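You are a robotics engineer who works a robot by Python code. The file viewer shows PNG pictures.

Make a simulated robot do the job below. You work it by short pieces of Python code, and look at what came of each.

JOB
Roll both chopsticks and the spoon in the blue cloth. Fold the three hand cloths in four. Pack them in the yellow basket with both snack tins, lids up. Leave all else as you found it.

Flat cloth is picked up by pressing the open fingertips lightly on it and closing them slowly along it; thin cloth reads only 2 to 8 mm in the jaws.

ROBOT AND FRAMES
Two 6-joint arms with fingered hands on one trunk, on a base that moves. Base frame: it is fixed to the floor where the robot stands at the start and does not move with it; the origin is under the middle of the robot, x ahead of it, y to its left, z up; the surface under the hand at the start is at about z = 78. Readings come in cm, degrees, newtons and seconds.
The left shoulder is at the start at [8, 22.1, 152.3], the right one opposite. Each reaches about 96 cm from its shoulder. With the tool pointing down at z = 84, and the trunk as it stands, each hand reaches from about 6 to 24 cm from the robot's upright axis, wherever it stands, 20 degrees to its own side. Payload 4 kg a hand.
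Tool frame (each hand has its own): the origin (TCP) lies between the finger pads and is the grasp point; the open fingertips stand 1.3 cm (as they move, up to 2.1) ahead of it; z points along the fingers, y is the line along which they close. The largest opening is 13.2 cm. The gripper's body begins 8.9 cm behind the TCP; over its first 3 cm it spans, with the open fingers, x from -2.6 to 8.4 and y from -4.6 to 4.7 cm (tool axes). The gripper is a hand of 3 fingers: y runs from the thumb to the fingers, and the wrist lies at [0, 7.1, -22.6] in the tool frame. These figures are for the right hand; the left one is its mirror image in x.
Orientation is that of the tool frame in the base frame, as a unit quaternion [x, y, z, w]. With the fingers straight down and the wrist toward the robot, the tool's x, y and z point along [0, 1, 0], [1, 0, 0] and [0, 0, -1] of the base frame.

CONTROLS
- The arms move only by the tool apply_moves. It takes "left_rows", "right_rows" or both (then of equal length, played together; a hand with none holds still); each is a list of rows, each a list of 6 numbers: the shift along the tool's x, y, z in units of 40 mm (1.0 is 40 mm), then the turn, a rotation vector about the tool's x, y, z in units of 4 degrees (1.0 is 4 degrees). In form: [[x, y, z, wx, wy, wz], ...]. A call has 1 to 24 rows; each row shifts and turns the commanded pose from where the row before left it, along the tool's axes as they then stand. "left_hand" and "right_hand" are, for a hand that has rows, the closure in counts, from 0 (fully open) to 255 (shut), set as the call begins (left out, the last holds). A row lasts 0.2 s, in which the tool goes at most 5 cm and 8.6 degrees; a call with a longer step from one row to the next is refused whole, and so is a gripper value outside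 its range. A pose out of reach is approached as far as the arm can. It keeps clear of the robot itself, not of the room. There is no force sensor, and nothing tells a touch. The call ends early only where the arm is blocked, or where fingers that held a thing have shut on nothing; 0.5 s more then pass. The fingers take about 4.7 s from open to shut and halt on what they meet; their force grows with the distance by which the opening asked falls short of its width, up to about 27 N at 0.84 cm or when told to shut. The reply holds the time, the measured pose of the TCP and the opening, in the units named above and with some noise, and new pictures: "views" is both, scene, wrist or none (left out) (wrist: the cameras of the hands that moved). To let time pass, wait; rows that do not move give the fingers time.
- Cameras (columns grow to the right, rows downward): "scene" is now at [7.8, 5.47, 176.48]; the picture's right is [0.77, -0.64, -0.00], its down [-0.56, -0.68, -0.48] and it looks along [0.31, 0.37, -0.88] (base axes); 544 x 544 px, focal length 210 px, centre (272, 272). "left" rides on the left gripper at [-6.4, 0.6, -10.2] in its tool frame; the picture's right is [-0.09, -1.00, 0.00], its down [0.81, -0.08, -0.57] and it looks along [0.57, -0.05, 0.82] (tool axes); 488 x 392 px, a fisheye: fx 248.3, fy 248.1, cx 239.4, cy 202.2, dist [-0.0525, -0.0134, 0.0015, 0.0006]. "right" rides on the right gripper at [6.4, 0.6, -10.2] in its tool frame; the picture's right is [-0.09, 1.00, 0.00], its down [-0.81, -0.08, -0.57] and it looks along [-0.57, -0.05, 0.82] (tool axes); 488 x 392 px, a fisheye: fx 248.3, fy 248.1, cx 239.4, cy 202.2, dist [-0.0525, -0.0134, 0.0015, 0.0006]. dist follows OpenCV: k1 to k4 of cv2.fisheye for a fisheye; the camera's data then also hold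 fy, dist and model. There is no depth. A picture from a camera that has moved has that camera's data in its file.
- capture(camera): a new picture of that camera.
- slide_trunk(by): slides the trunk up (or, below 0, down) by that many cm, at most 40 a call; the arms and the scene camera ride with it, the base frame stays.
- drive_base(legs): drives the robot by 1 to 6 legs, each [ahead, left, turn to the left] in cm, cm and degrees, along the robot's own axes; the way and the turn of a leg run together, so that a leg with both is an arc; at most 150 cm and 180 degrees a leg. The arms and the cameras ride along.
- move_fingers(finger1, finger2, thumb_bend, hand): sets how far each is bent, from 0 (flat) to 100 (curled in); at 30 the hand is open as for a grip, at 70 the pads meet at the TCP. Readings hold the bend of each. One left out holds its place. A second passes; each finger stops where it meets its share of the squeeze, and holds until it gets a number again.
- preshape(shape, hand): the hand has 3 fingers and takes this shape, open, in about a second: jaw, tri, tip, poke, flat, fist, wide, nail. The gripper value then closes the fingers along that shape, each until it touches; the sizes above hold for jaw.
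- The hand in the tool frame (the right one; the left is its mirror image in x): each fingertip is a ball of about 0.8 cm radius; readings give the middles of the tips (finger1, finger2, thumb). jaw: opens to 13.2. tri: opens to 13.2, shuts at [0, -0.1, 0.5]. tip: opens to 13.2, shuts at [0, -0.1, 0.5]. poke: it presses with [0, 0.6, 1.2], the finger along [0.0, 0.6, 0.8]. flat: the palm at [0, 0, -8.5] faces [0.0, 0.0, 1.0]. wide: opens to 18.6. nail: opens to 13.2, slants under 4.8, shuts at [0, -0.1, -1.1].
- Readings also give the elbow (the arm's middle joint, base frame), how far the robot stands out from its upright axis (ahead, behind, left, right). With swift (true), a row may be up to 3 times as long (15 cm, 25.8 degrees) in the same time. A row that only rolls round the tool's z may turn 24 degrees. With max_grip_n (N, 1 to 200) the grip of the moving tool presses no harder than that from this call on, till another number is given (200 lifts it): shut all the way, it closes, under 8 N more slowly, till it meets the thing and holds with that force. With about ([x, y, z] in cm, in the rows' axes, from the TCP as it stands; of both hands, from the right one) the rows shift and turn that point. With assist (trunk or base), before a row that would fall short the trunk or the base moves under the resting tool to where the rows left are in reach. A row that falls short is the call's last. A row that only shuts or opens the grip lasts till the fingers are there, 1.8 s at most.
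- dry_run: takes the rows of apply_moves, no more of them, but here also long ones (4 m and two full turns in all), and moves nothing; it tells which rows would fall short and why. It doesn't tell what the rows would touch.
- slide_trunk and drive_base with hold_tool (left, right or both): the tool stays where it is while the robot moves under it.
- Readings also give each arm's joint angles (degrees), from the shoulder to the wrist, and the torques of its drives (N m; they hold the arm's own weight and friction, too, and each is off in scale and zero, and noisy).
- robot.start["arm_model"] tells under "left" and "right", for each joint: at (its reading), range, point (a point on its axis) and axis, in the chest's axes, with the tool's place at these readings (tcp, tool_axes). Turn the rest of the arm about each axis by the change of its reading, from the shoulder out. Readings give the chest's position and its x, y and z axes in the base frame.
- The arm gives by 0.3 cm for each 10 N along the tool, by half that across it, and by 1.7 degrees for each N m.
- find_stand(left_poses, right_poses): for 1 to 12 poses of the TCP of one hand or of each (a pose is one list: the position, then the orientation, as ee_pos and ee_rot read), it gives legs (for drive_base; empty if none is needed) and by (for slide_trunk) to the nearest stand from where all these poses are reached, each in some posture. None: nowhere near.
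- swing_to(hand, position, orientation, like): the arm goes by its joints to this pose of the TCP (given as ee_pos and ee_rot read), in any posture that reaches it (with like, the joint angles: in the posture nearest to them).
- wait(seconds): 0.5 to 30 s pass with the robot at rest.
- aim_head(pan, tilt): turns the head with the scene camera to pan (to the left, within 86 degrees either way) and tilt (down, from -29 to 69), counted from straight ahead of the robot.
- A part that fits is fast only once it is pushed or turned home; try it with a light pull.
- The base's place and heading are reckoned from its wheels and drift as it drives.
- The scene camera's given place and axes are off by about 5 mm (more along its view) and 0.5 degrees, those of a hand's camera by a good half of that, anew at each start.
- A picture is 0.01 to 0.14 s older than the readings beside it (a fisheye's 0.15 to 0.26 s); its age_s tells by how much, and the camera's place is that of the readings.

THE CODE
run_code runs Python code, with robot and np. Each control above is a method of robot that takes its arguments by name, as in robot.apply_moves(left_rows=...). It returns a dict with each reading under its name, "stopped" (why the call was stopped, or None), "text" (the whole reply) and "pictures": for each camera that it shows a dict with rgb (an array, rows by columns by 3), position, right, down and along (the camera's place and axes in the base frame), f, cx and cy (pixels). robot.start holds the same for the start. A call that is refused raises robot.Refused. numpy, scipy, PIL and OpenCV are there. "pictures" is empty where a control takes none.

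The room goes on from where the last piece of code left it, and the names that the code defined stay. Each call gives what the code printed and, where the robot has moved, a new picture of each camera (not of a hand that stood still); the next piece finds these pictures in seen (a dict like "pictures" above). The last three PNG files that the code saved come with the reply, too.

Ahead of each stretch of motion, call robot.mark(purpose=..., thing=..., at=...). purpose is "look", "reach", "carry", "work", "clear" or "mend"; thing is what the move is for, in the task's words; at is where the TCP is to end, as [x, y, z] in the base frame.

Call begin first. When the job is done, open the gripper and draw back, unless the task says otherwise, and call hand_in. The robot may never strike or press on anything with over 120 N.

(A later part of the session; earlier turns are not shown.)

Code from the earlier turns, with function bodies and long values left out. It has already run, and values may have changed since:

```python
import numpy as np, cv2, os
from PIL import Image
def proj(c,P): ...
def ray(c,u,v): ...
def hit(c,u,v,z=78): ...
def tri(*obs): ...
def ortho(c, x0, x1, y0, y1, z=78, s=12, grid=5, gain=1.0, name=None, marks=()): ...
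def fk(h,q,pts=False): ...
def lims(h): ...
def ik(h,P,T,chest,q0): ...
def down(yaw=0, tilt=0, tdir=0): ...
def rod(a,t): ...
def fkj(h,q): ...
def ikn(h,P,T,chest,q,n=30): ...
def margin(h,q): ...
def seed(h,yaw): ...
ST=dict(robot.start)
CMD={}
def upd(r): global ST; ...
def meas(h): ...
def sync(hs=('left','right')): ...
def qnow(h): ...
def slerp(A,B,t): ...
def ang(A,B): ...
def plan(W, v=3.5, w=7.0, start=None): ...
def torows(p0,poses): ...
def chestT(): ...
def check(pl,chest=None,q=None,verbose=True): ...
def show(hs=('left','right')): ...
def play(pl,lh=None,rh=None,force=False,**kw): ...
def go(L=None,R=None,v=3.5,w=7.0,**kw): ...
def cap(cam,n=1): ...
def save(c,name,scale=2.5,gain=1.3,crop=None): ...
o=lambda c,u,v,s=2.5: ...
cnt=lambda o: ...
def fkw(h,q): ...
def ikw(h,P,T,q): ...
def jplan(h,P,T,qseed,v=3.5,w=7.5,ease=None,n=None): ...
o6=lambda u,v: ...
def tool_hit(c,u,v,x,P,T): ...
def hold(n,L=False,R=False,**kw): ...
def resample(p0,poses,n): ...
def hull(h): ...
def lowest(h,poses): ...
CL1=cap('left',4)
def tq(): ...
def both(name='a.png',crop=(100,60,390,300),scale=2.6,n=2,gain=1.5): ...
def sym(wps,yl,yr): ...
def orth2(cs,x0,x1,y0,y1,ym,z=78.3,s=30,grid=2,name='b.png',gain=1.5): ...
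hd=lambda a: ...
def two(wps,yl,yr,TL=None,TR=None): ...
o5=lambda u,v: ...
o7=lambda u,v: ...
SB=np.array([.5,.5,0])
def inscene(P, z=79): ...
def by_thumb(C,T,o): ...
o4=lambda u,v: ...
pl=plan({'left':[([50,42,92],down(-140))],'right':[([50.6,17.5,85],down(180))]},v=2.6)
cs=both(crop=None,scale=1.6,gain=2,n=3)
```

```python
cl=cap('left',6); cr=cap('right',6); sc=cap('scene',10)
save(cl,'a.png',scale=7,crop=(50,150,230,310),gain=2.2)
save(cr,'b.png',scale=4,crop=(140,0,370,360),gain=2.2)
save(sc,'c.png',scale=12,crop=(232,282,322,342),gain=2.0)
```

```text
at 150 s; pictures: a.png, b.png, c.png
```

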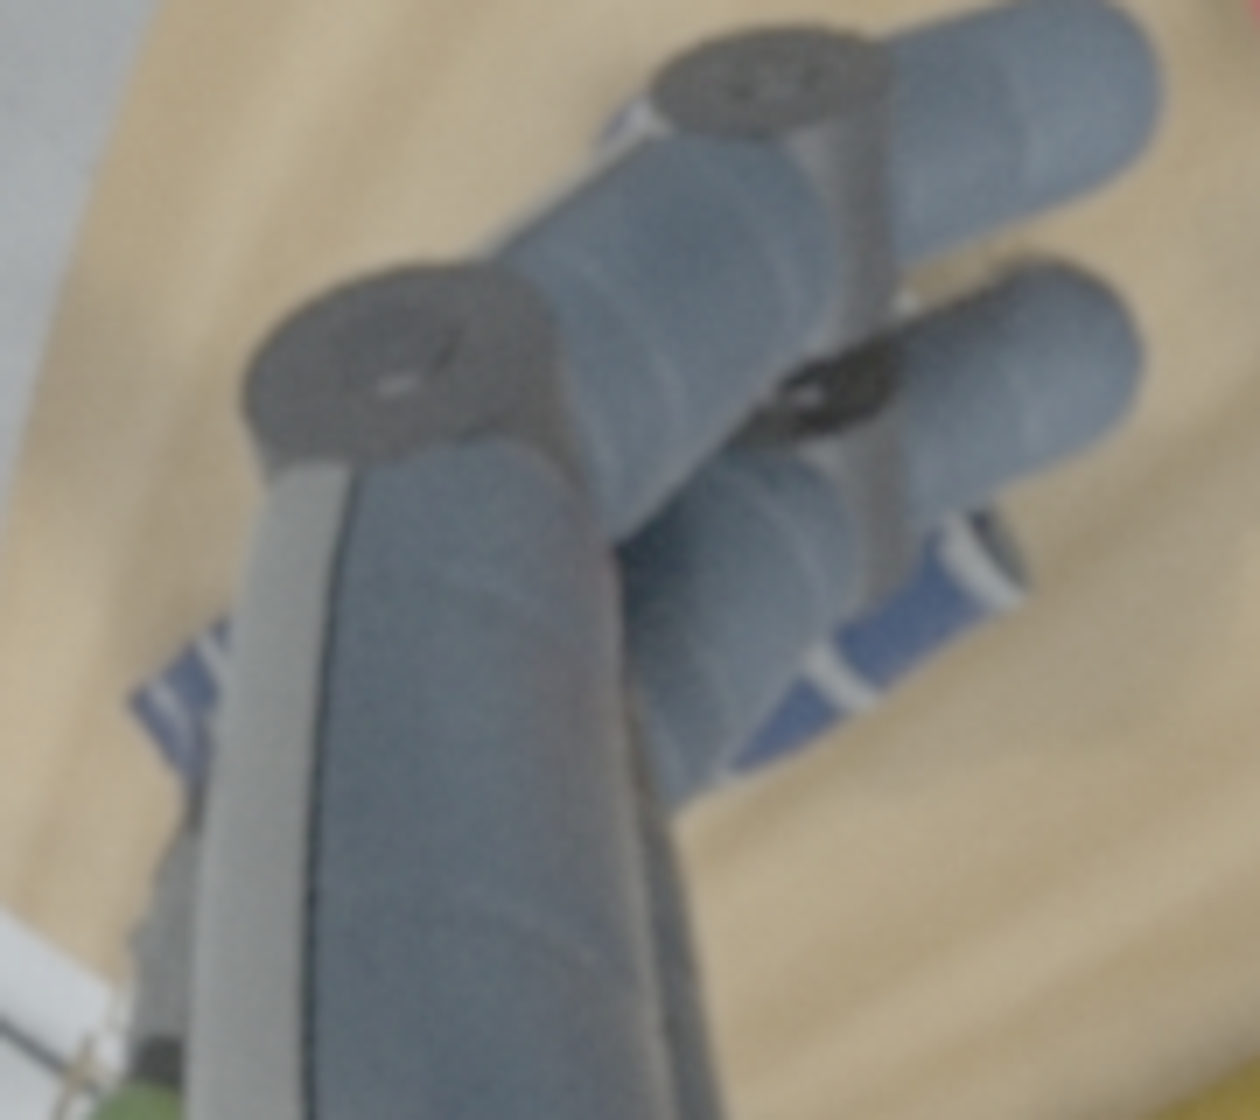

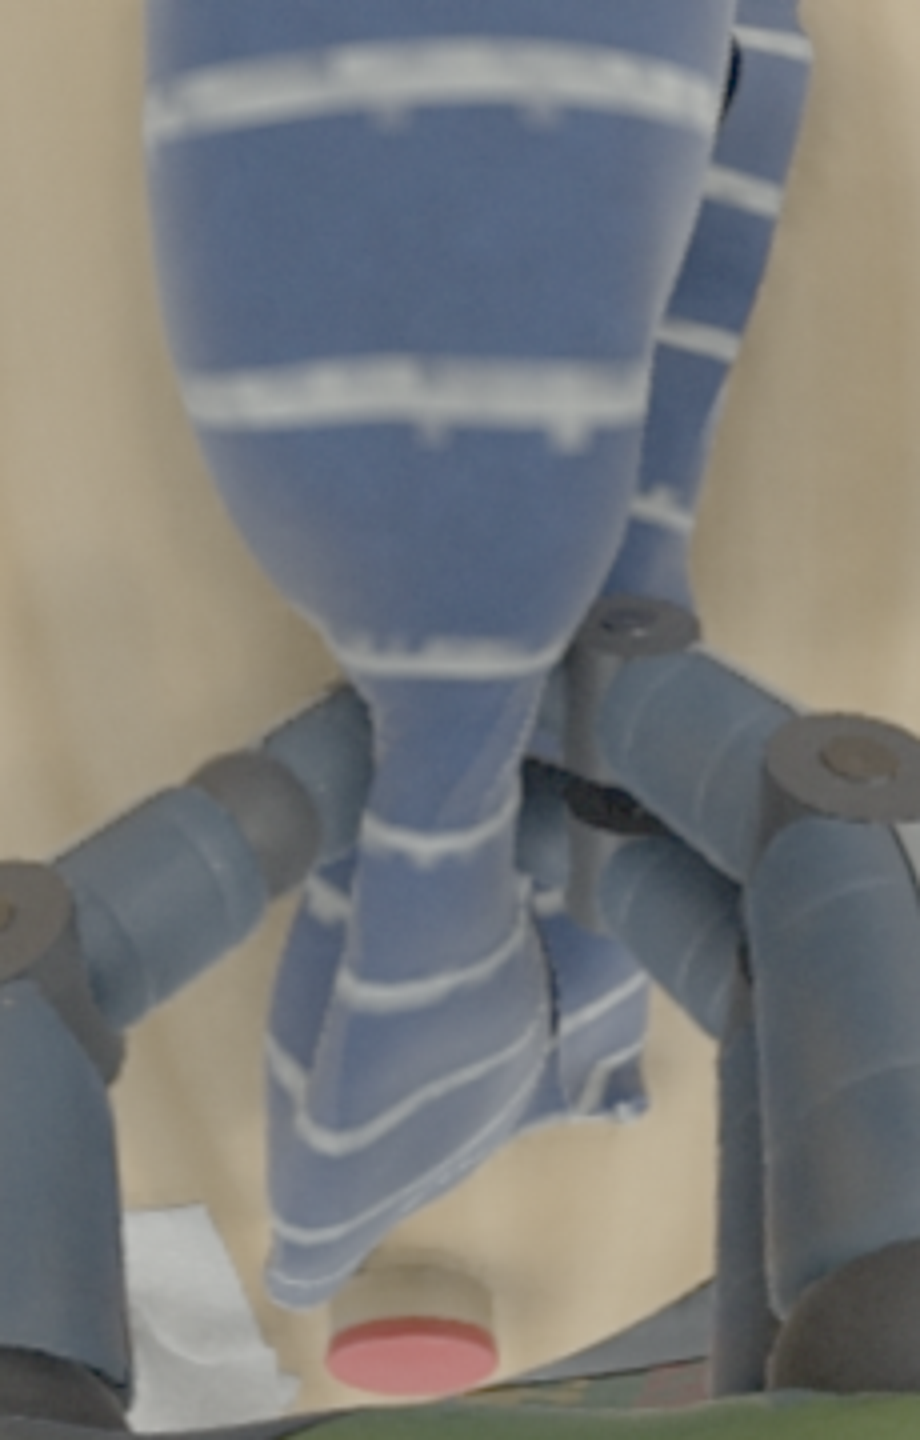

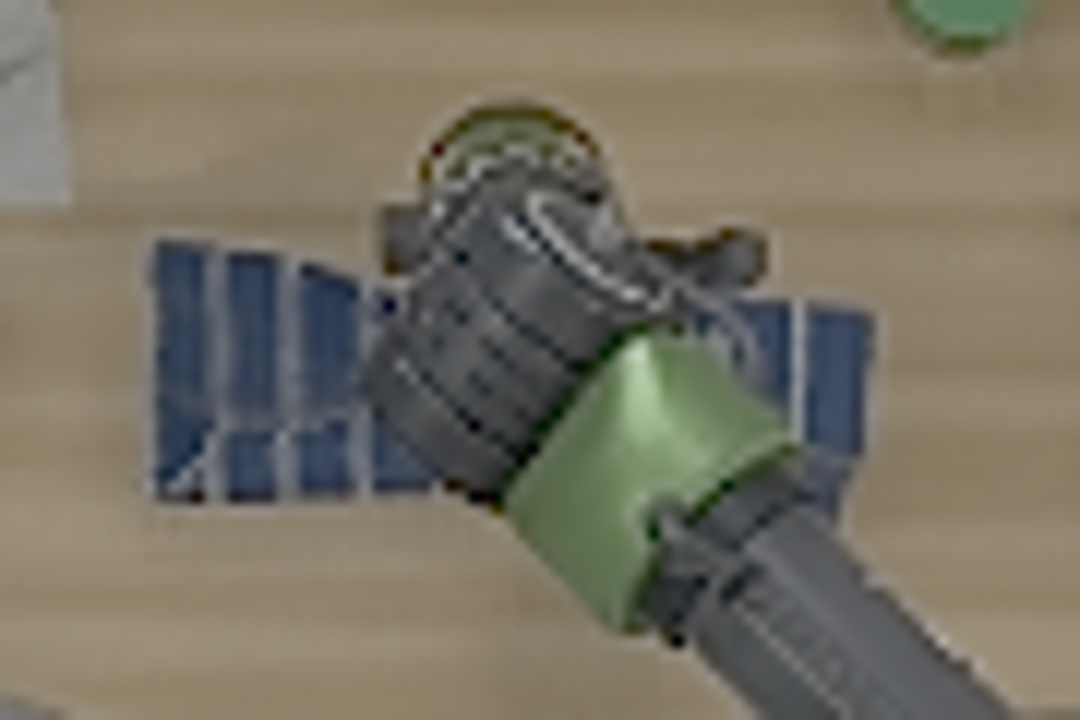

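```python
oc=lambda c,x0,y0,s:(lambda u,v:(c,x0+(u+.5)/s-.5,y0+(v+.5)/s-.5))
L_=oc(cl,50,150,7); R_=oc(cr,140,0,4); S_=oc(dict(sc,position=sc['position']-SB),232,282,12)
print('left end far corner',tri(L_(1028,590),R_(275,1290),S_(155,240)))
print('left end tail corner',tri(R_(648,1110),S_(152,500)))
print('stripe at y=8.4 far side',tri(R_(148,130),S_(725,297)))
for u,v in ((440,75),(420,392),(450,662),(440,840),(440,990)):
    print([hit(cr,*R_(u,v)[1:],z)[1].round(1) for z in (83,84,85,86,87)])
```

```text
left end far corner (array([54.76003181, 30.73767203, 82.86233104]), [array([-1.2, -0.2]), array([-3.4,  0.3]), array([-0.2,  0.4])])
left end tail corner (array([45.61266776, 30.60477016, 78.51537815]), [array([-2.5,  1.6]), array([0.2, 0.6])])
stripe at y=8.4 far side (array([52.38641386,  8.82656149, 83.00117977]), [array([-4. , -6.3]), array([-0.7,  0.3])])
[np.float64(9.0), np.float64(9.1), np.float64(9.3), np.float64(9.4), np.float64(9.6)]
[np.float64(12.5), np.float64(12.3), np.float64(12.1), np.float64(11.9), np.float64(11.7)]
[np.float64(15.7), np.float64(15.2), np.float64(14.7), np.float64(14.2), np.float64(13.7)]
[np.float64(18.2), np.float64(17.5), np.float64(16.7), np.float64(16.0), np.float64(15.2)]
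[np.float64(20.9), np.float64(19.9), np.float64(18.9), np.float64(17.9), np.float64(16.9)]
at 150 s; pictures: none, as the robot has not moved
```

```python
pl=plan({'right':[([50.5,16,86],down(175)),([51.3,8,89],down(130,14,310)),([52,-0.5,88.7],down(92,32,272))]},v=[1.2,2,2],w=6); check(pl); play(pl); show(['right']); print(ST['right_fingertips'])
cs=both(crop=None,scale=1.6,gain=2,n=3)
save(cap('scene',8),'b.png',scale=9,crop=(250,255,360,355),gain=2.0)
```

```text
check right 18 rows; margins [ 66.  57.  46. 132.  25.  47.] err 0.00 max dq 4 end q [  4.  -8.  99.  -8. -90. -97.]
right pos [51.9  -0.55 88.79] meas-cmd [-0.1  -0.05  0.09] 0.5 deg open 0.41 q [  4.  -8. 100.  -8. -91. -97.]
[[1.28, 0.75, 0.37], [-1.16, 0.92, 0.49], [0.09, -0.45, 0.03]]
at 155 s; pictures: scene, right, a.png, b.png
```

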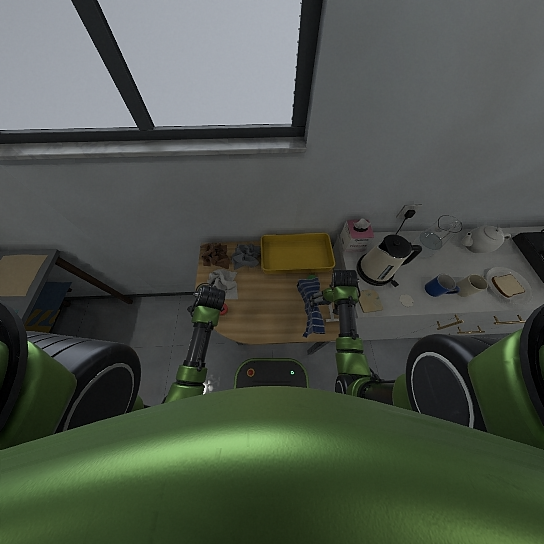

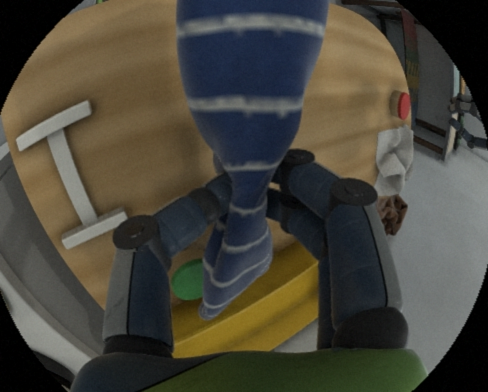

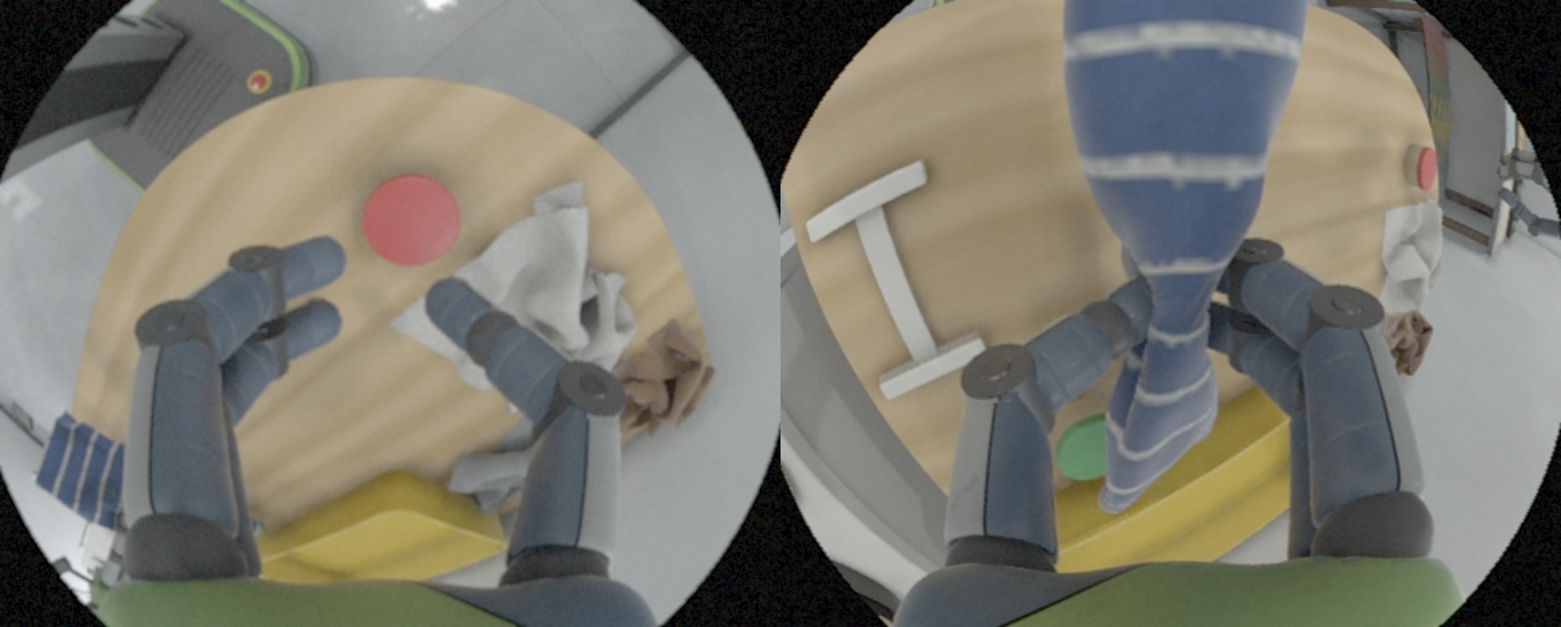

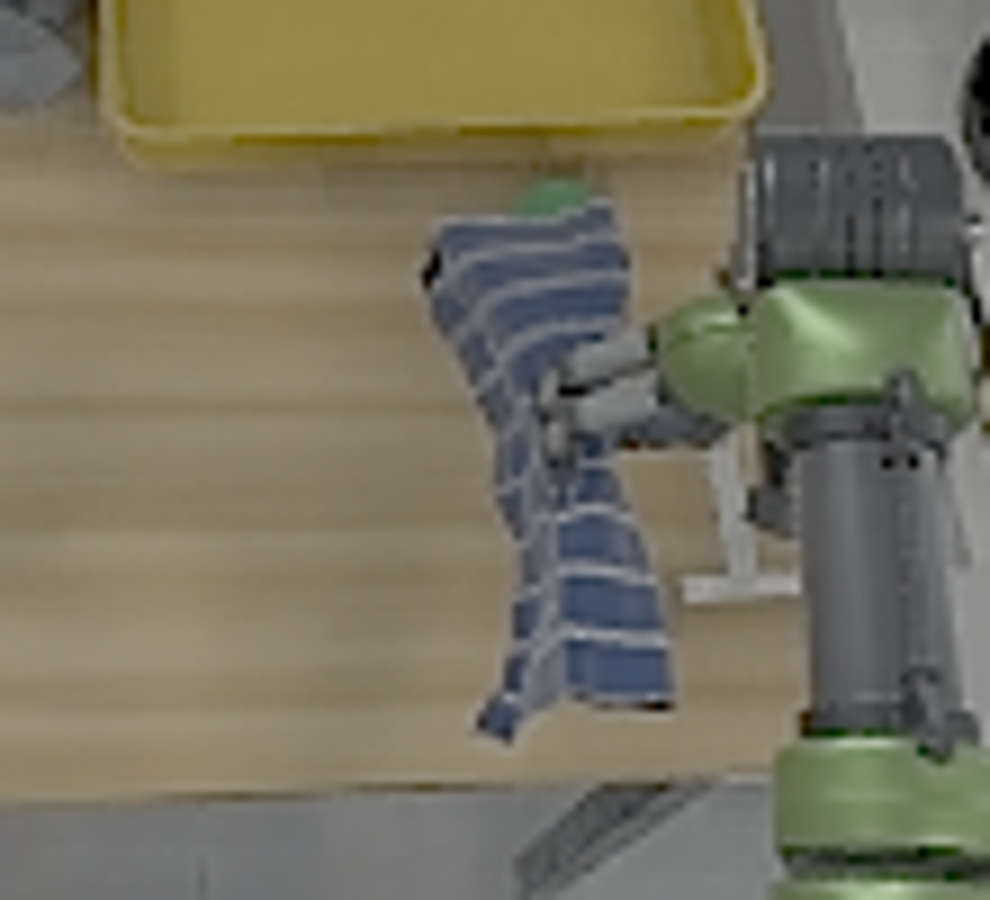

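```python
cl=cap('left',8); sc=cap('scene',12)
save(cl,'a.png',scale=7,crop=(10,235,200,385),gain=2.2)
L_=oc(cl,0,0,1.6); S_=oc(dict(sc,position=sc['position']-SB),250,255,9)
print('tail near corner',tri(L_(68,412),S_(500,742)))
print('top near',tri(L_(38,483),S_(570,695)))
ortho(sc,34,72,-12,14,z=84,s=26,gain=2.2,grid=2,name='b.png')
```

```text
tail near corner (array([39.11229721,  3.25117869, 82.28761847]), [array([-0.9, -1.2]), array([ 0.1, -0.6])])
top near (array([39.37613242,  1.51074551, 92.00683859]), [array([-1.3, -1.7]), array([ 0.1, -1. ])])
at 159 s; pictures: a.png, b.png
```

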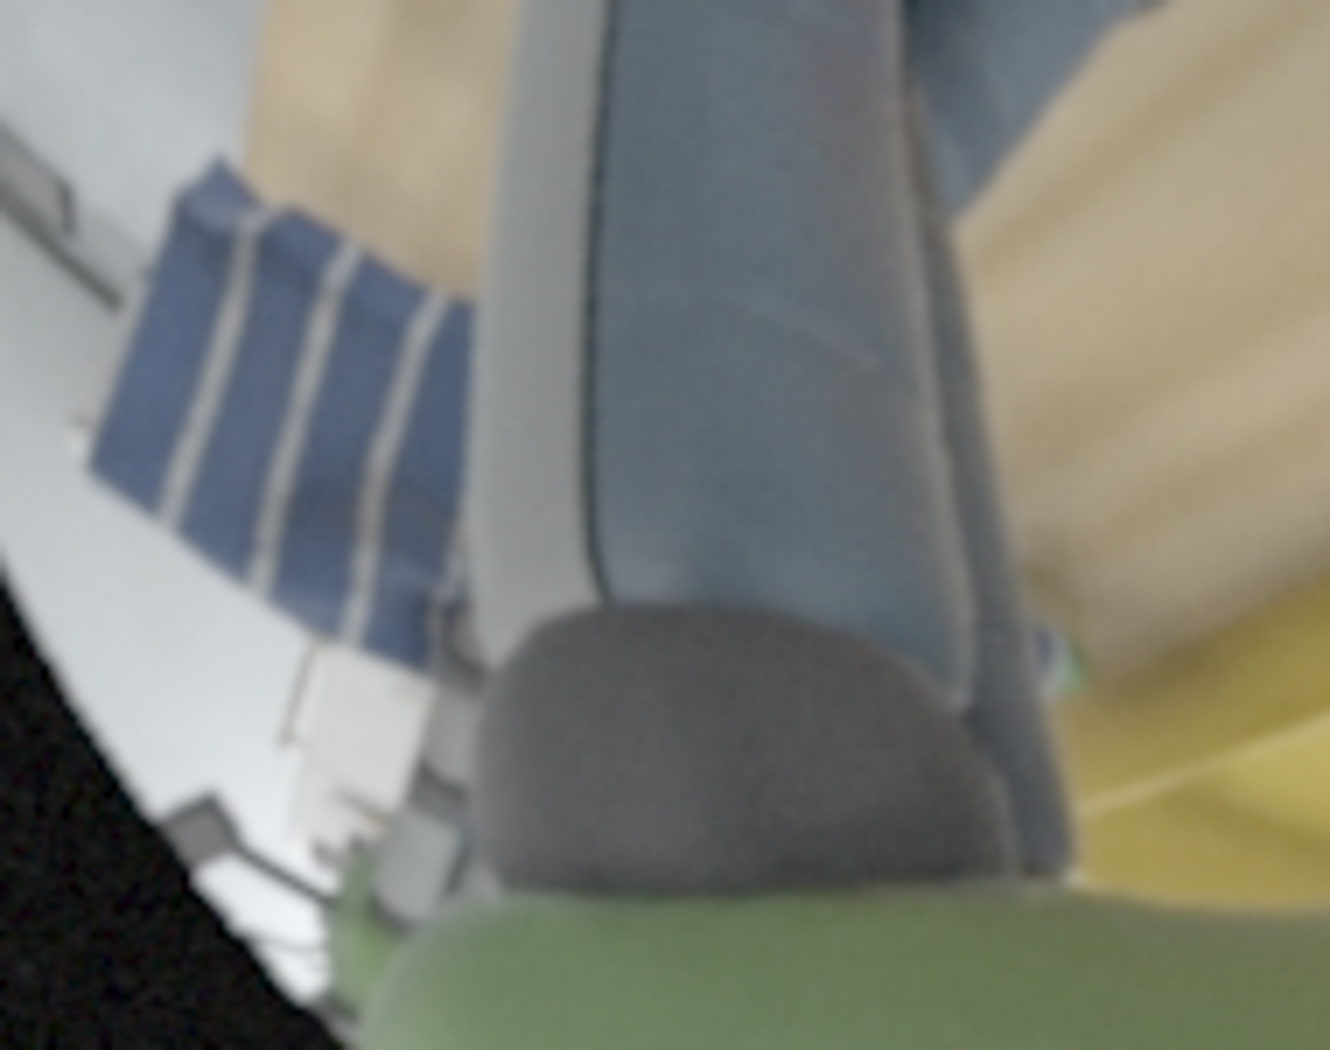

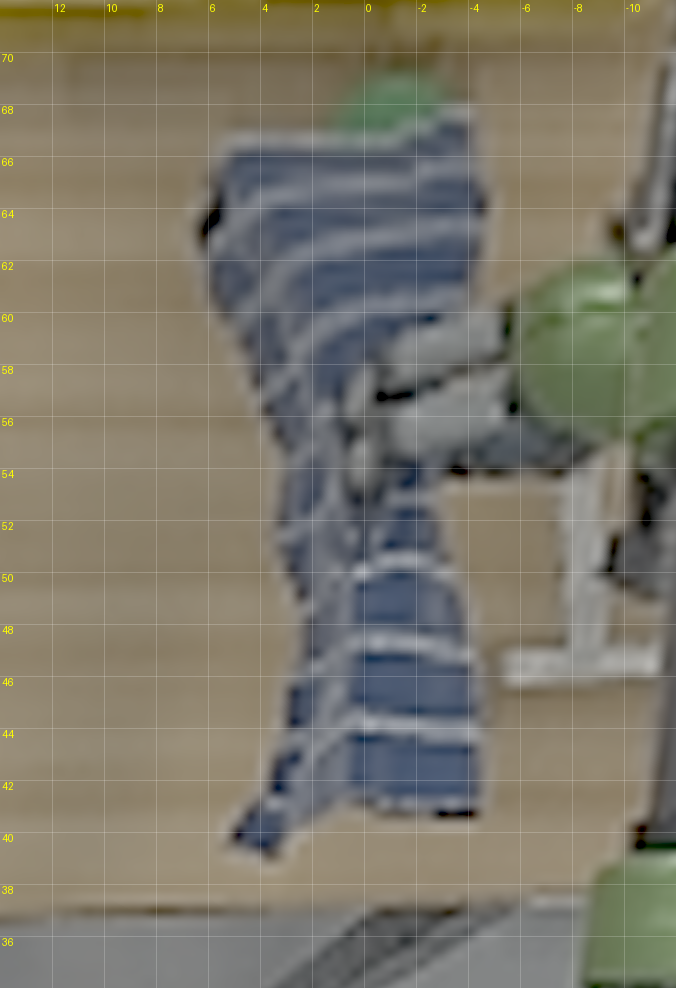

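```python
robot.mark(purpose='work',thing='roll the bundle onto the tail of the blue cloth',at=[52.3,6,80.2])
pl=plan({'right':[([52.3,-2.5,85.5],down(91,32,271)),([52.3,-2,83.8],None),([52.3,3,82.2],down(90,26,270)),([52.3,6,80.9],down(90,18,270)),([52.3,6.3,80.2],down(90,16,270))]},v=[1.5,1.0,1.2,1.0,.7],w=6); check(pl); play(pl); show(['right']); print(ST['right_fingertips'])
cs=both(crop=None,scale=1.6,gain=2,n=3)
sc=cap('scene',8); ortho(sc,34,72,-12,18,z=79.5,s=26,gain=2.2,grid=2,name='b.png')
```

```text
check right 16 rows; margins [ 88.  58.  50. 141.  26.  74.] err 0.01 max dq 3 end q [-19.  -3.  81. -23. -86. -69.]
right pos [52.16  6.26 80.27] meas-cmd [-0.14 -0.04  0.07] 0.1 deg open 0.38 q [-18.  -4.  82. -23. -86. -69.]
[[1.28, 0.75, 0.37], [-1.19, 0.85, 0.38], [0.09, -0.45, 0.03]]
at 163 s; pictures: scene, right, a.png, b.png
```

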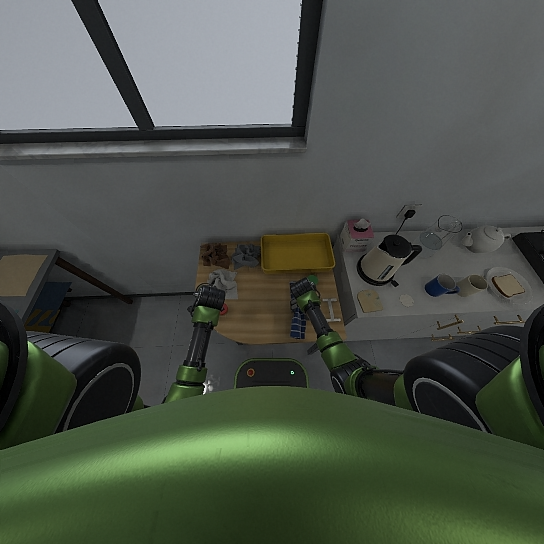

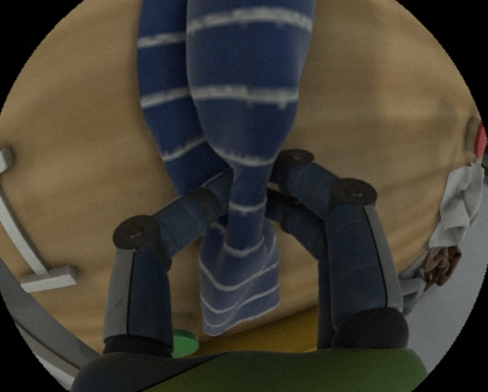

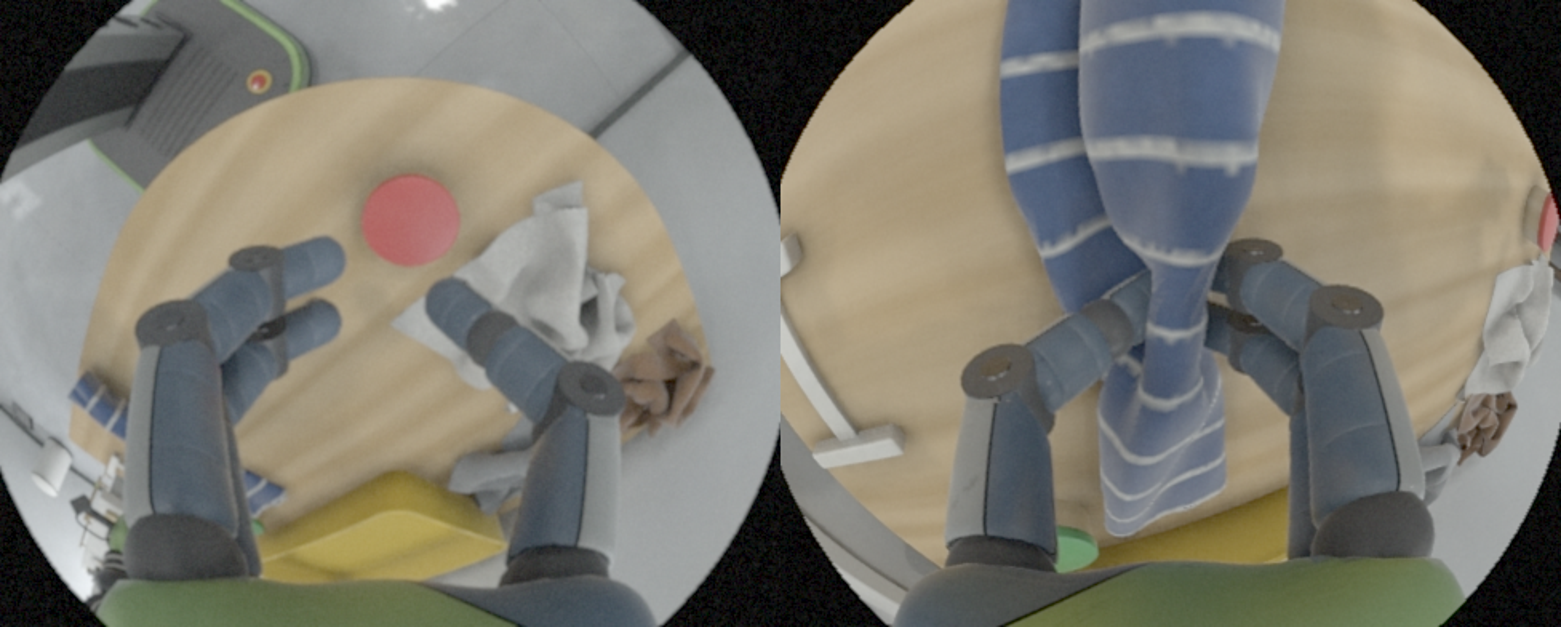

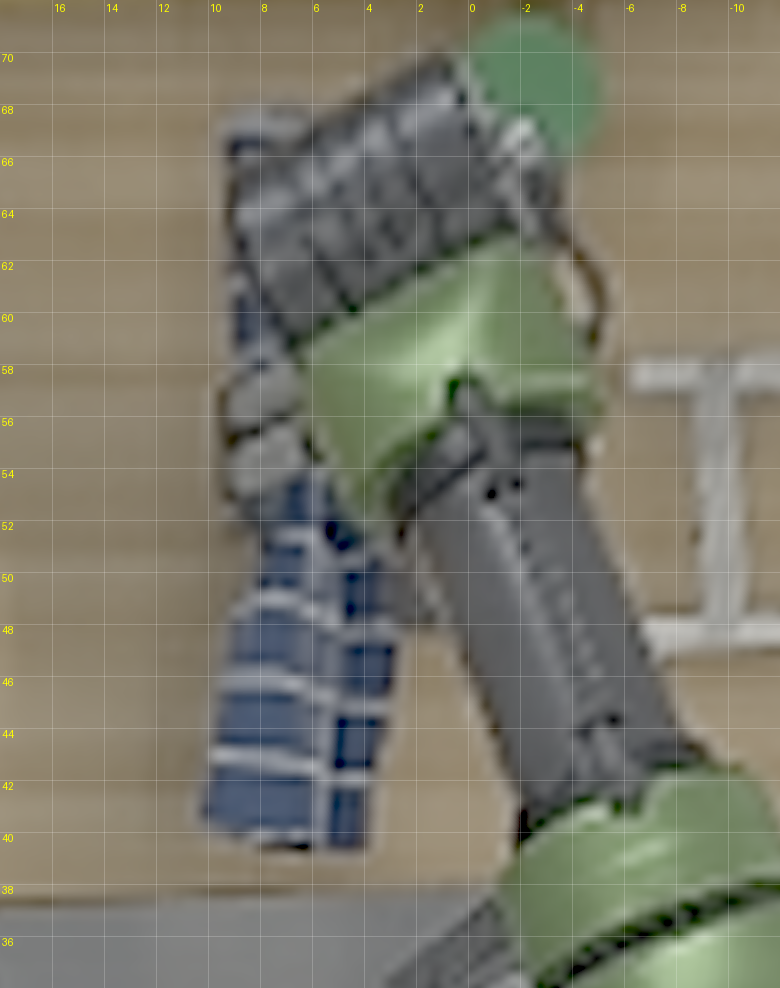

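```python
robot.mark(purpose='clear',thing='the cutlery roll',at=[52,5,88])
go(R=[([52.3,6.3,80.3],down(90,8,270))],w=2,rh=cnt(6.2)); hold(1,R=True,rh=cnt(6.2))
go(R=[([52.3,6.2,83.5],down(90,4,270)),([50.5,7,88],down(105))],v=[1.2,2]); show(['right'])
cr=cap('right',5); CR10=cr; save(cr,'a.png',scale=2.6,gain=2.1)
sc=cap('scene',8); ortho(sc,34,96,-16,62,z=79,s=16,gain=2.0,grid=5,name='b.png')
```

```text
right pos [50.35  6.96 88.1 ] meas-cmd [-0.15 -0.04  0.1 ] 0.3 deg open 6.17 q [ -32.   -7.   96.  -39. -100.  -77.]
at 167 s; pictures: scene, right, a.png, b.png
```

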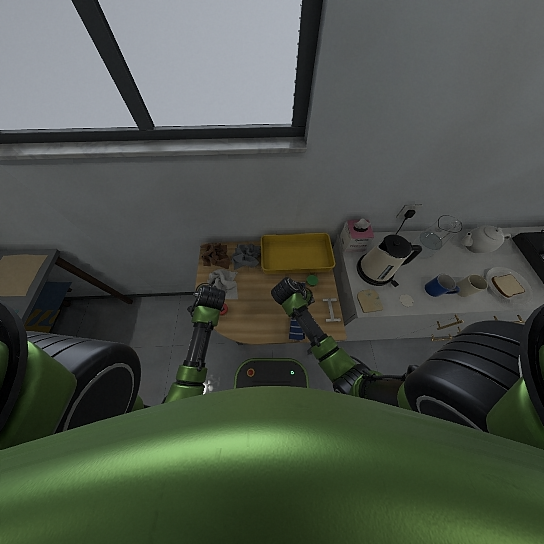

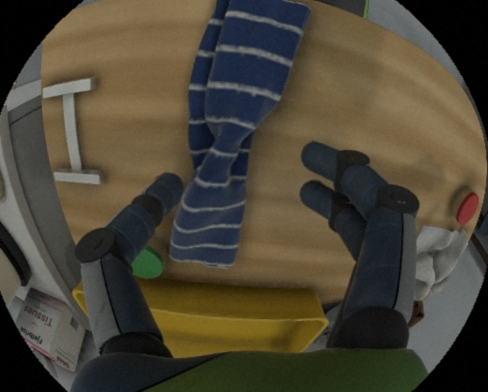

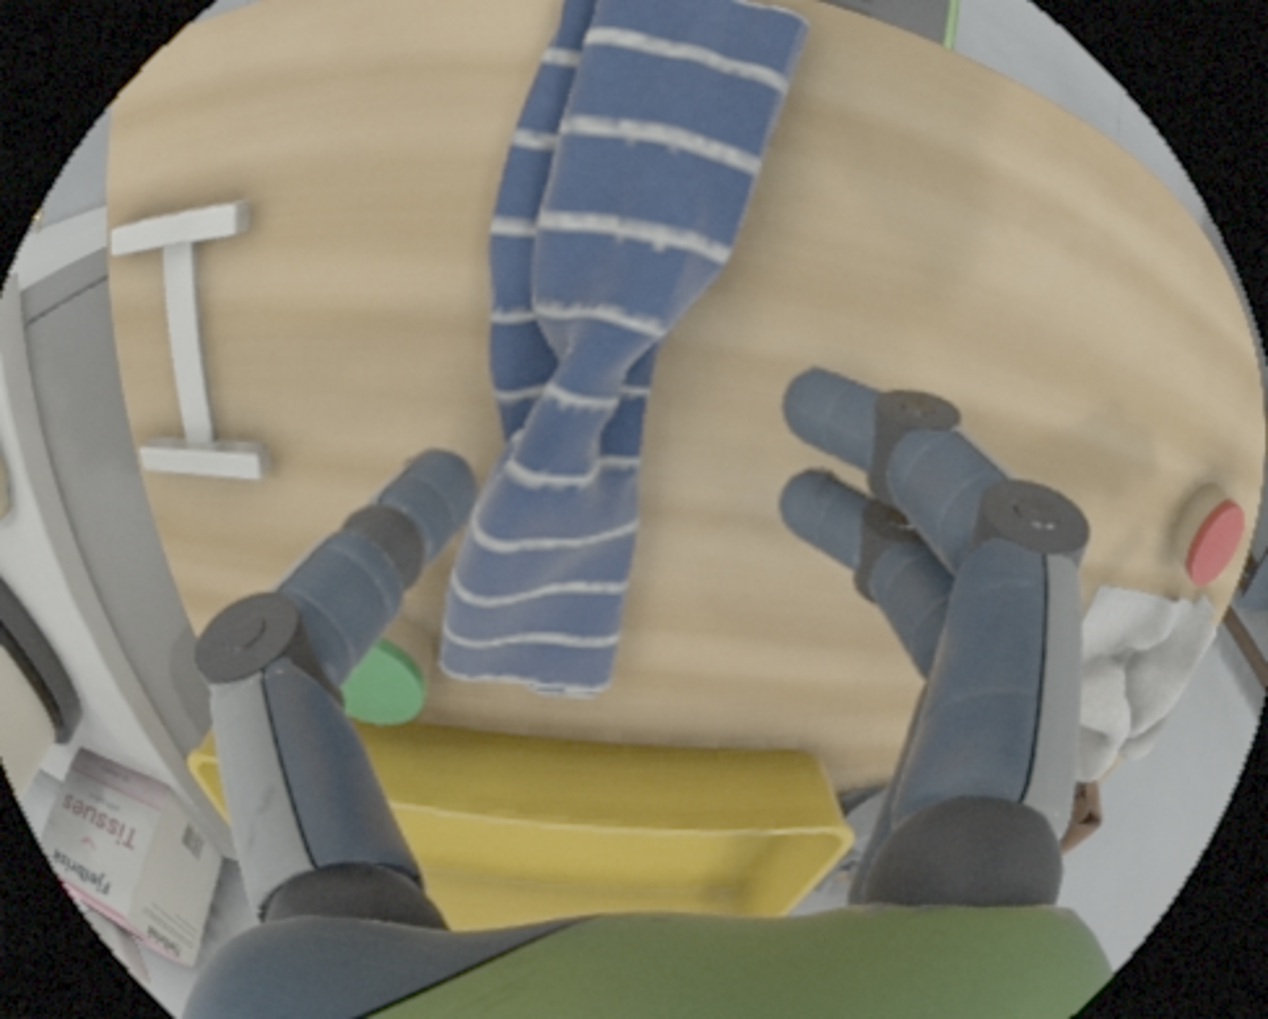

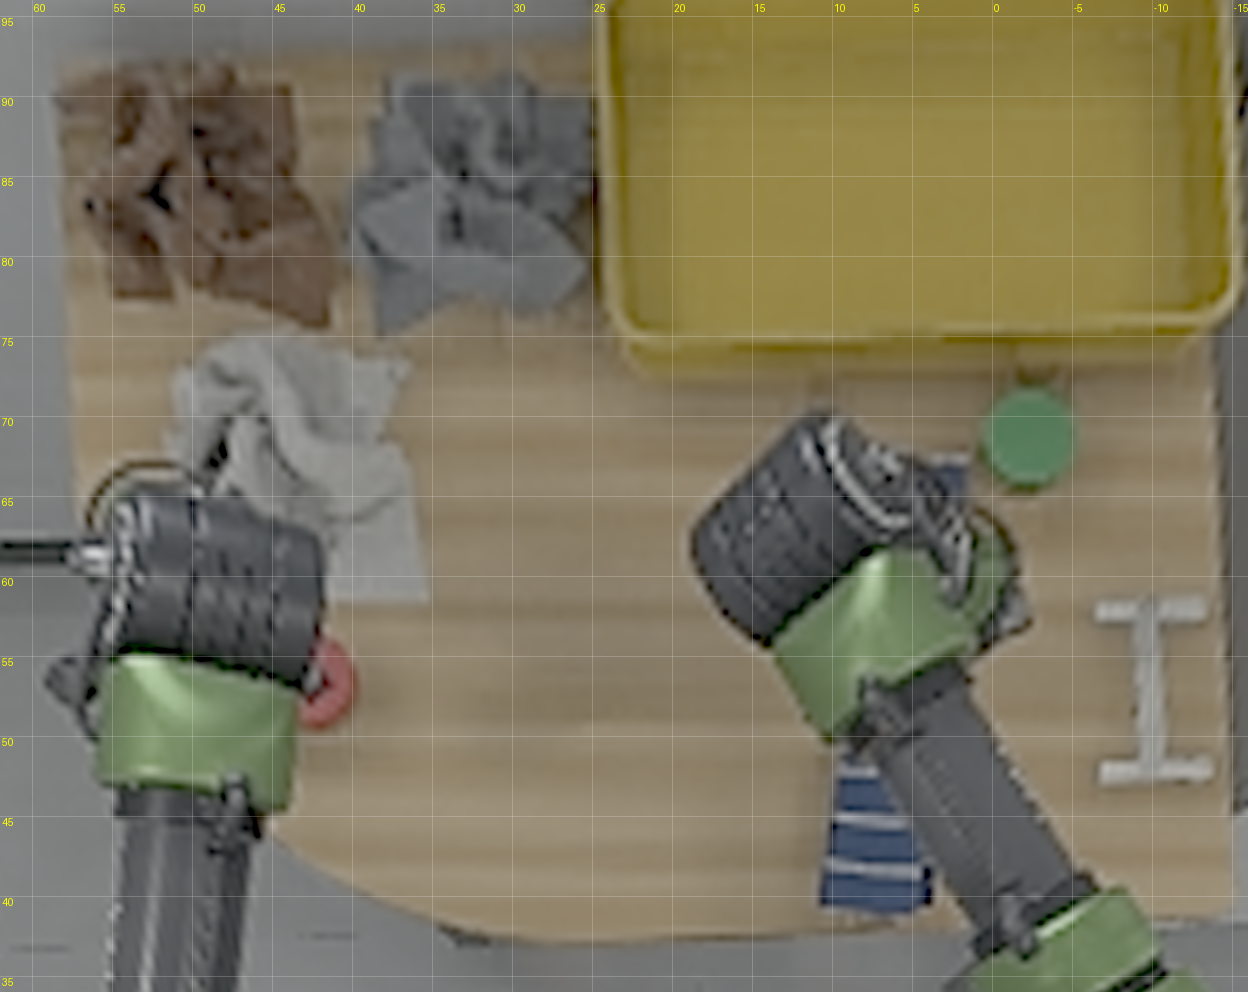

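```python
cl=cap('left',8); CL4=cl
save(cl,'a.png',scale=6,crop=(230,90,460,300),gain=1.6)
A=np.array(ortho(cl,52,78,32,58,z=78.3,s=28,gain=1.5,grid=2)); B=np.array(ortho(CL1,52,78,32,58,z=78.3,s=28,gain=1.5,grid=2))
Image.fromarray(np.hstack([A,B])).save('b.png')
print(cl['position'],CL1['position'])
```

```text
[ 45.38  46.5  102.15] [50.54 33.56 94.85]
at 167 s; pictures: a.png, b.png
```

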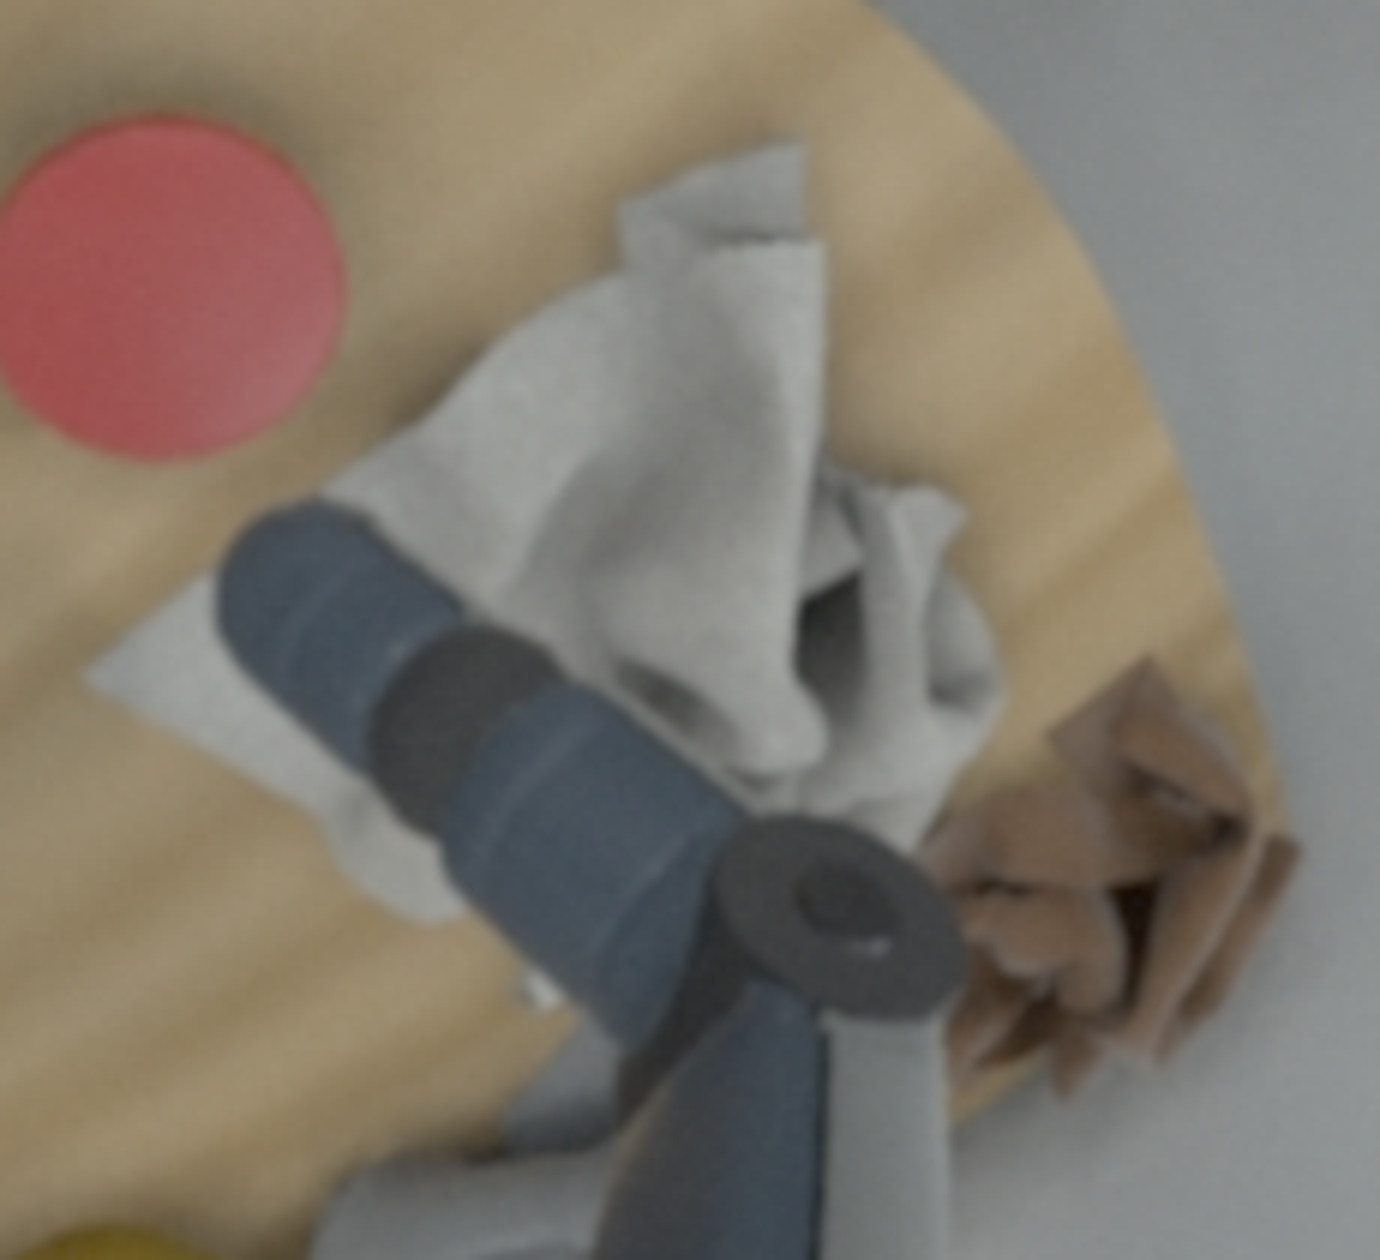

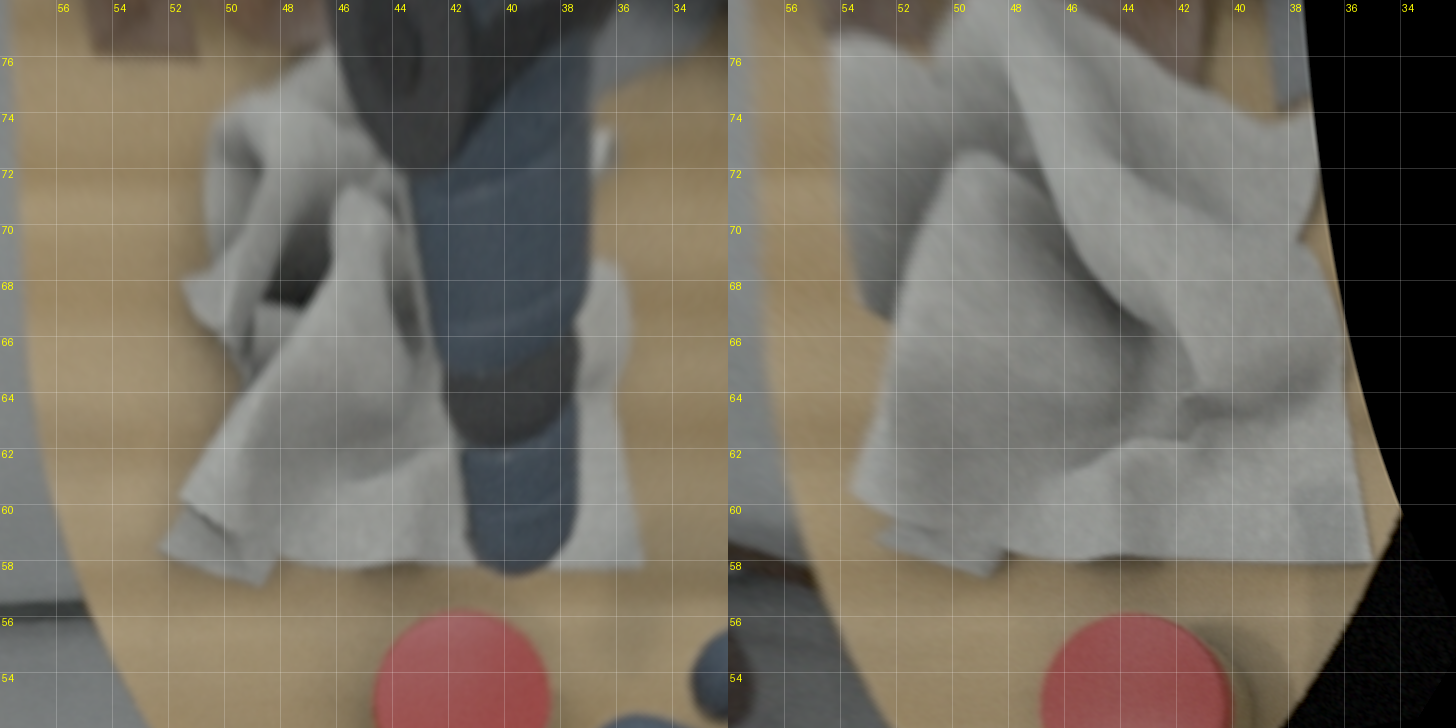

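```python
robot.mark(purpose='reach',thing='corner of the white hand cloth',at=[60,37.4,79.3])
pl=plan({'left':[([50,60,99],down(-125))],'right':[([58,34,94],down(175))]},v=3.2,w=7.5); check(pl); play(pl,lh=cnt(2.6),rh=cnt(2.6))
r=upd(robot.slide_trunk(by=-9)); print(r['stopped'],r['chest position']); 
for h in CMD: CMD[h]=(CMD[h][0]+[0,0,-9],CMD[h][1])
show()
cs=both(crop=None,scale=1.6,gain=1.6,n=3)
ortho(cs['right'],52,78,30,56,z=78.3,s=36,gain=1.5,grid=2,name='b.png',marks=[meas('right')[0]])
```

```text
check left 10 rows; margins [ 79.  46.  27. 135.  43.  19.] err 0.00 max dq 5 end q [  28.  -12.  119.  -18.  -72. -153.]
 check right 10 rows; margins [ 56.  62.  53. 124.  16.  52.] err 0.00 max dq 5 end q [ -51.   18.   76.  -34.  -72. -120.]
None [12.09, 18.52, 143.25]
left pos [49.97 60.02 90.04] meas-cmd [-0.03  0.02  0.04] 0.1 deg open 2.66 q [  28.  -13.  120.  -18.  -72. -153.]
right pos [57.8  34.03 85.06] meas-cmd [-0.2   0.03  0.06] 0.3 deg open 2.57 q [ -51.   17.   78.  -34.  -73. -120.]
at 171 s; pictures: scene, right, left, a.png, b.png
```

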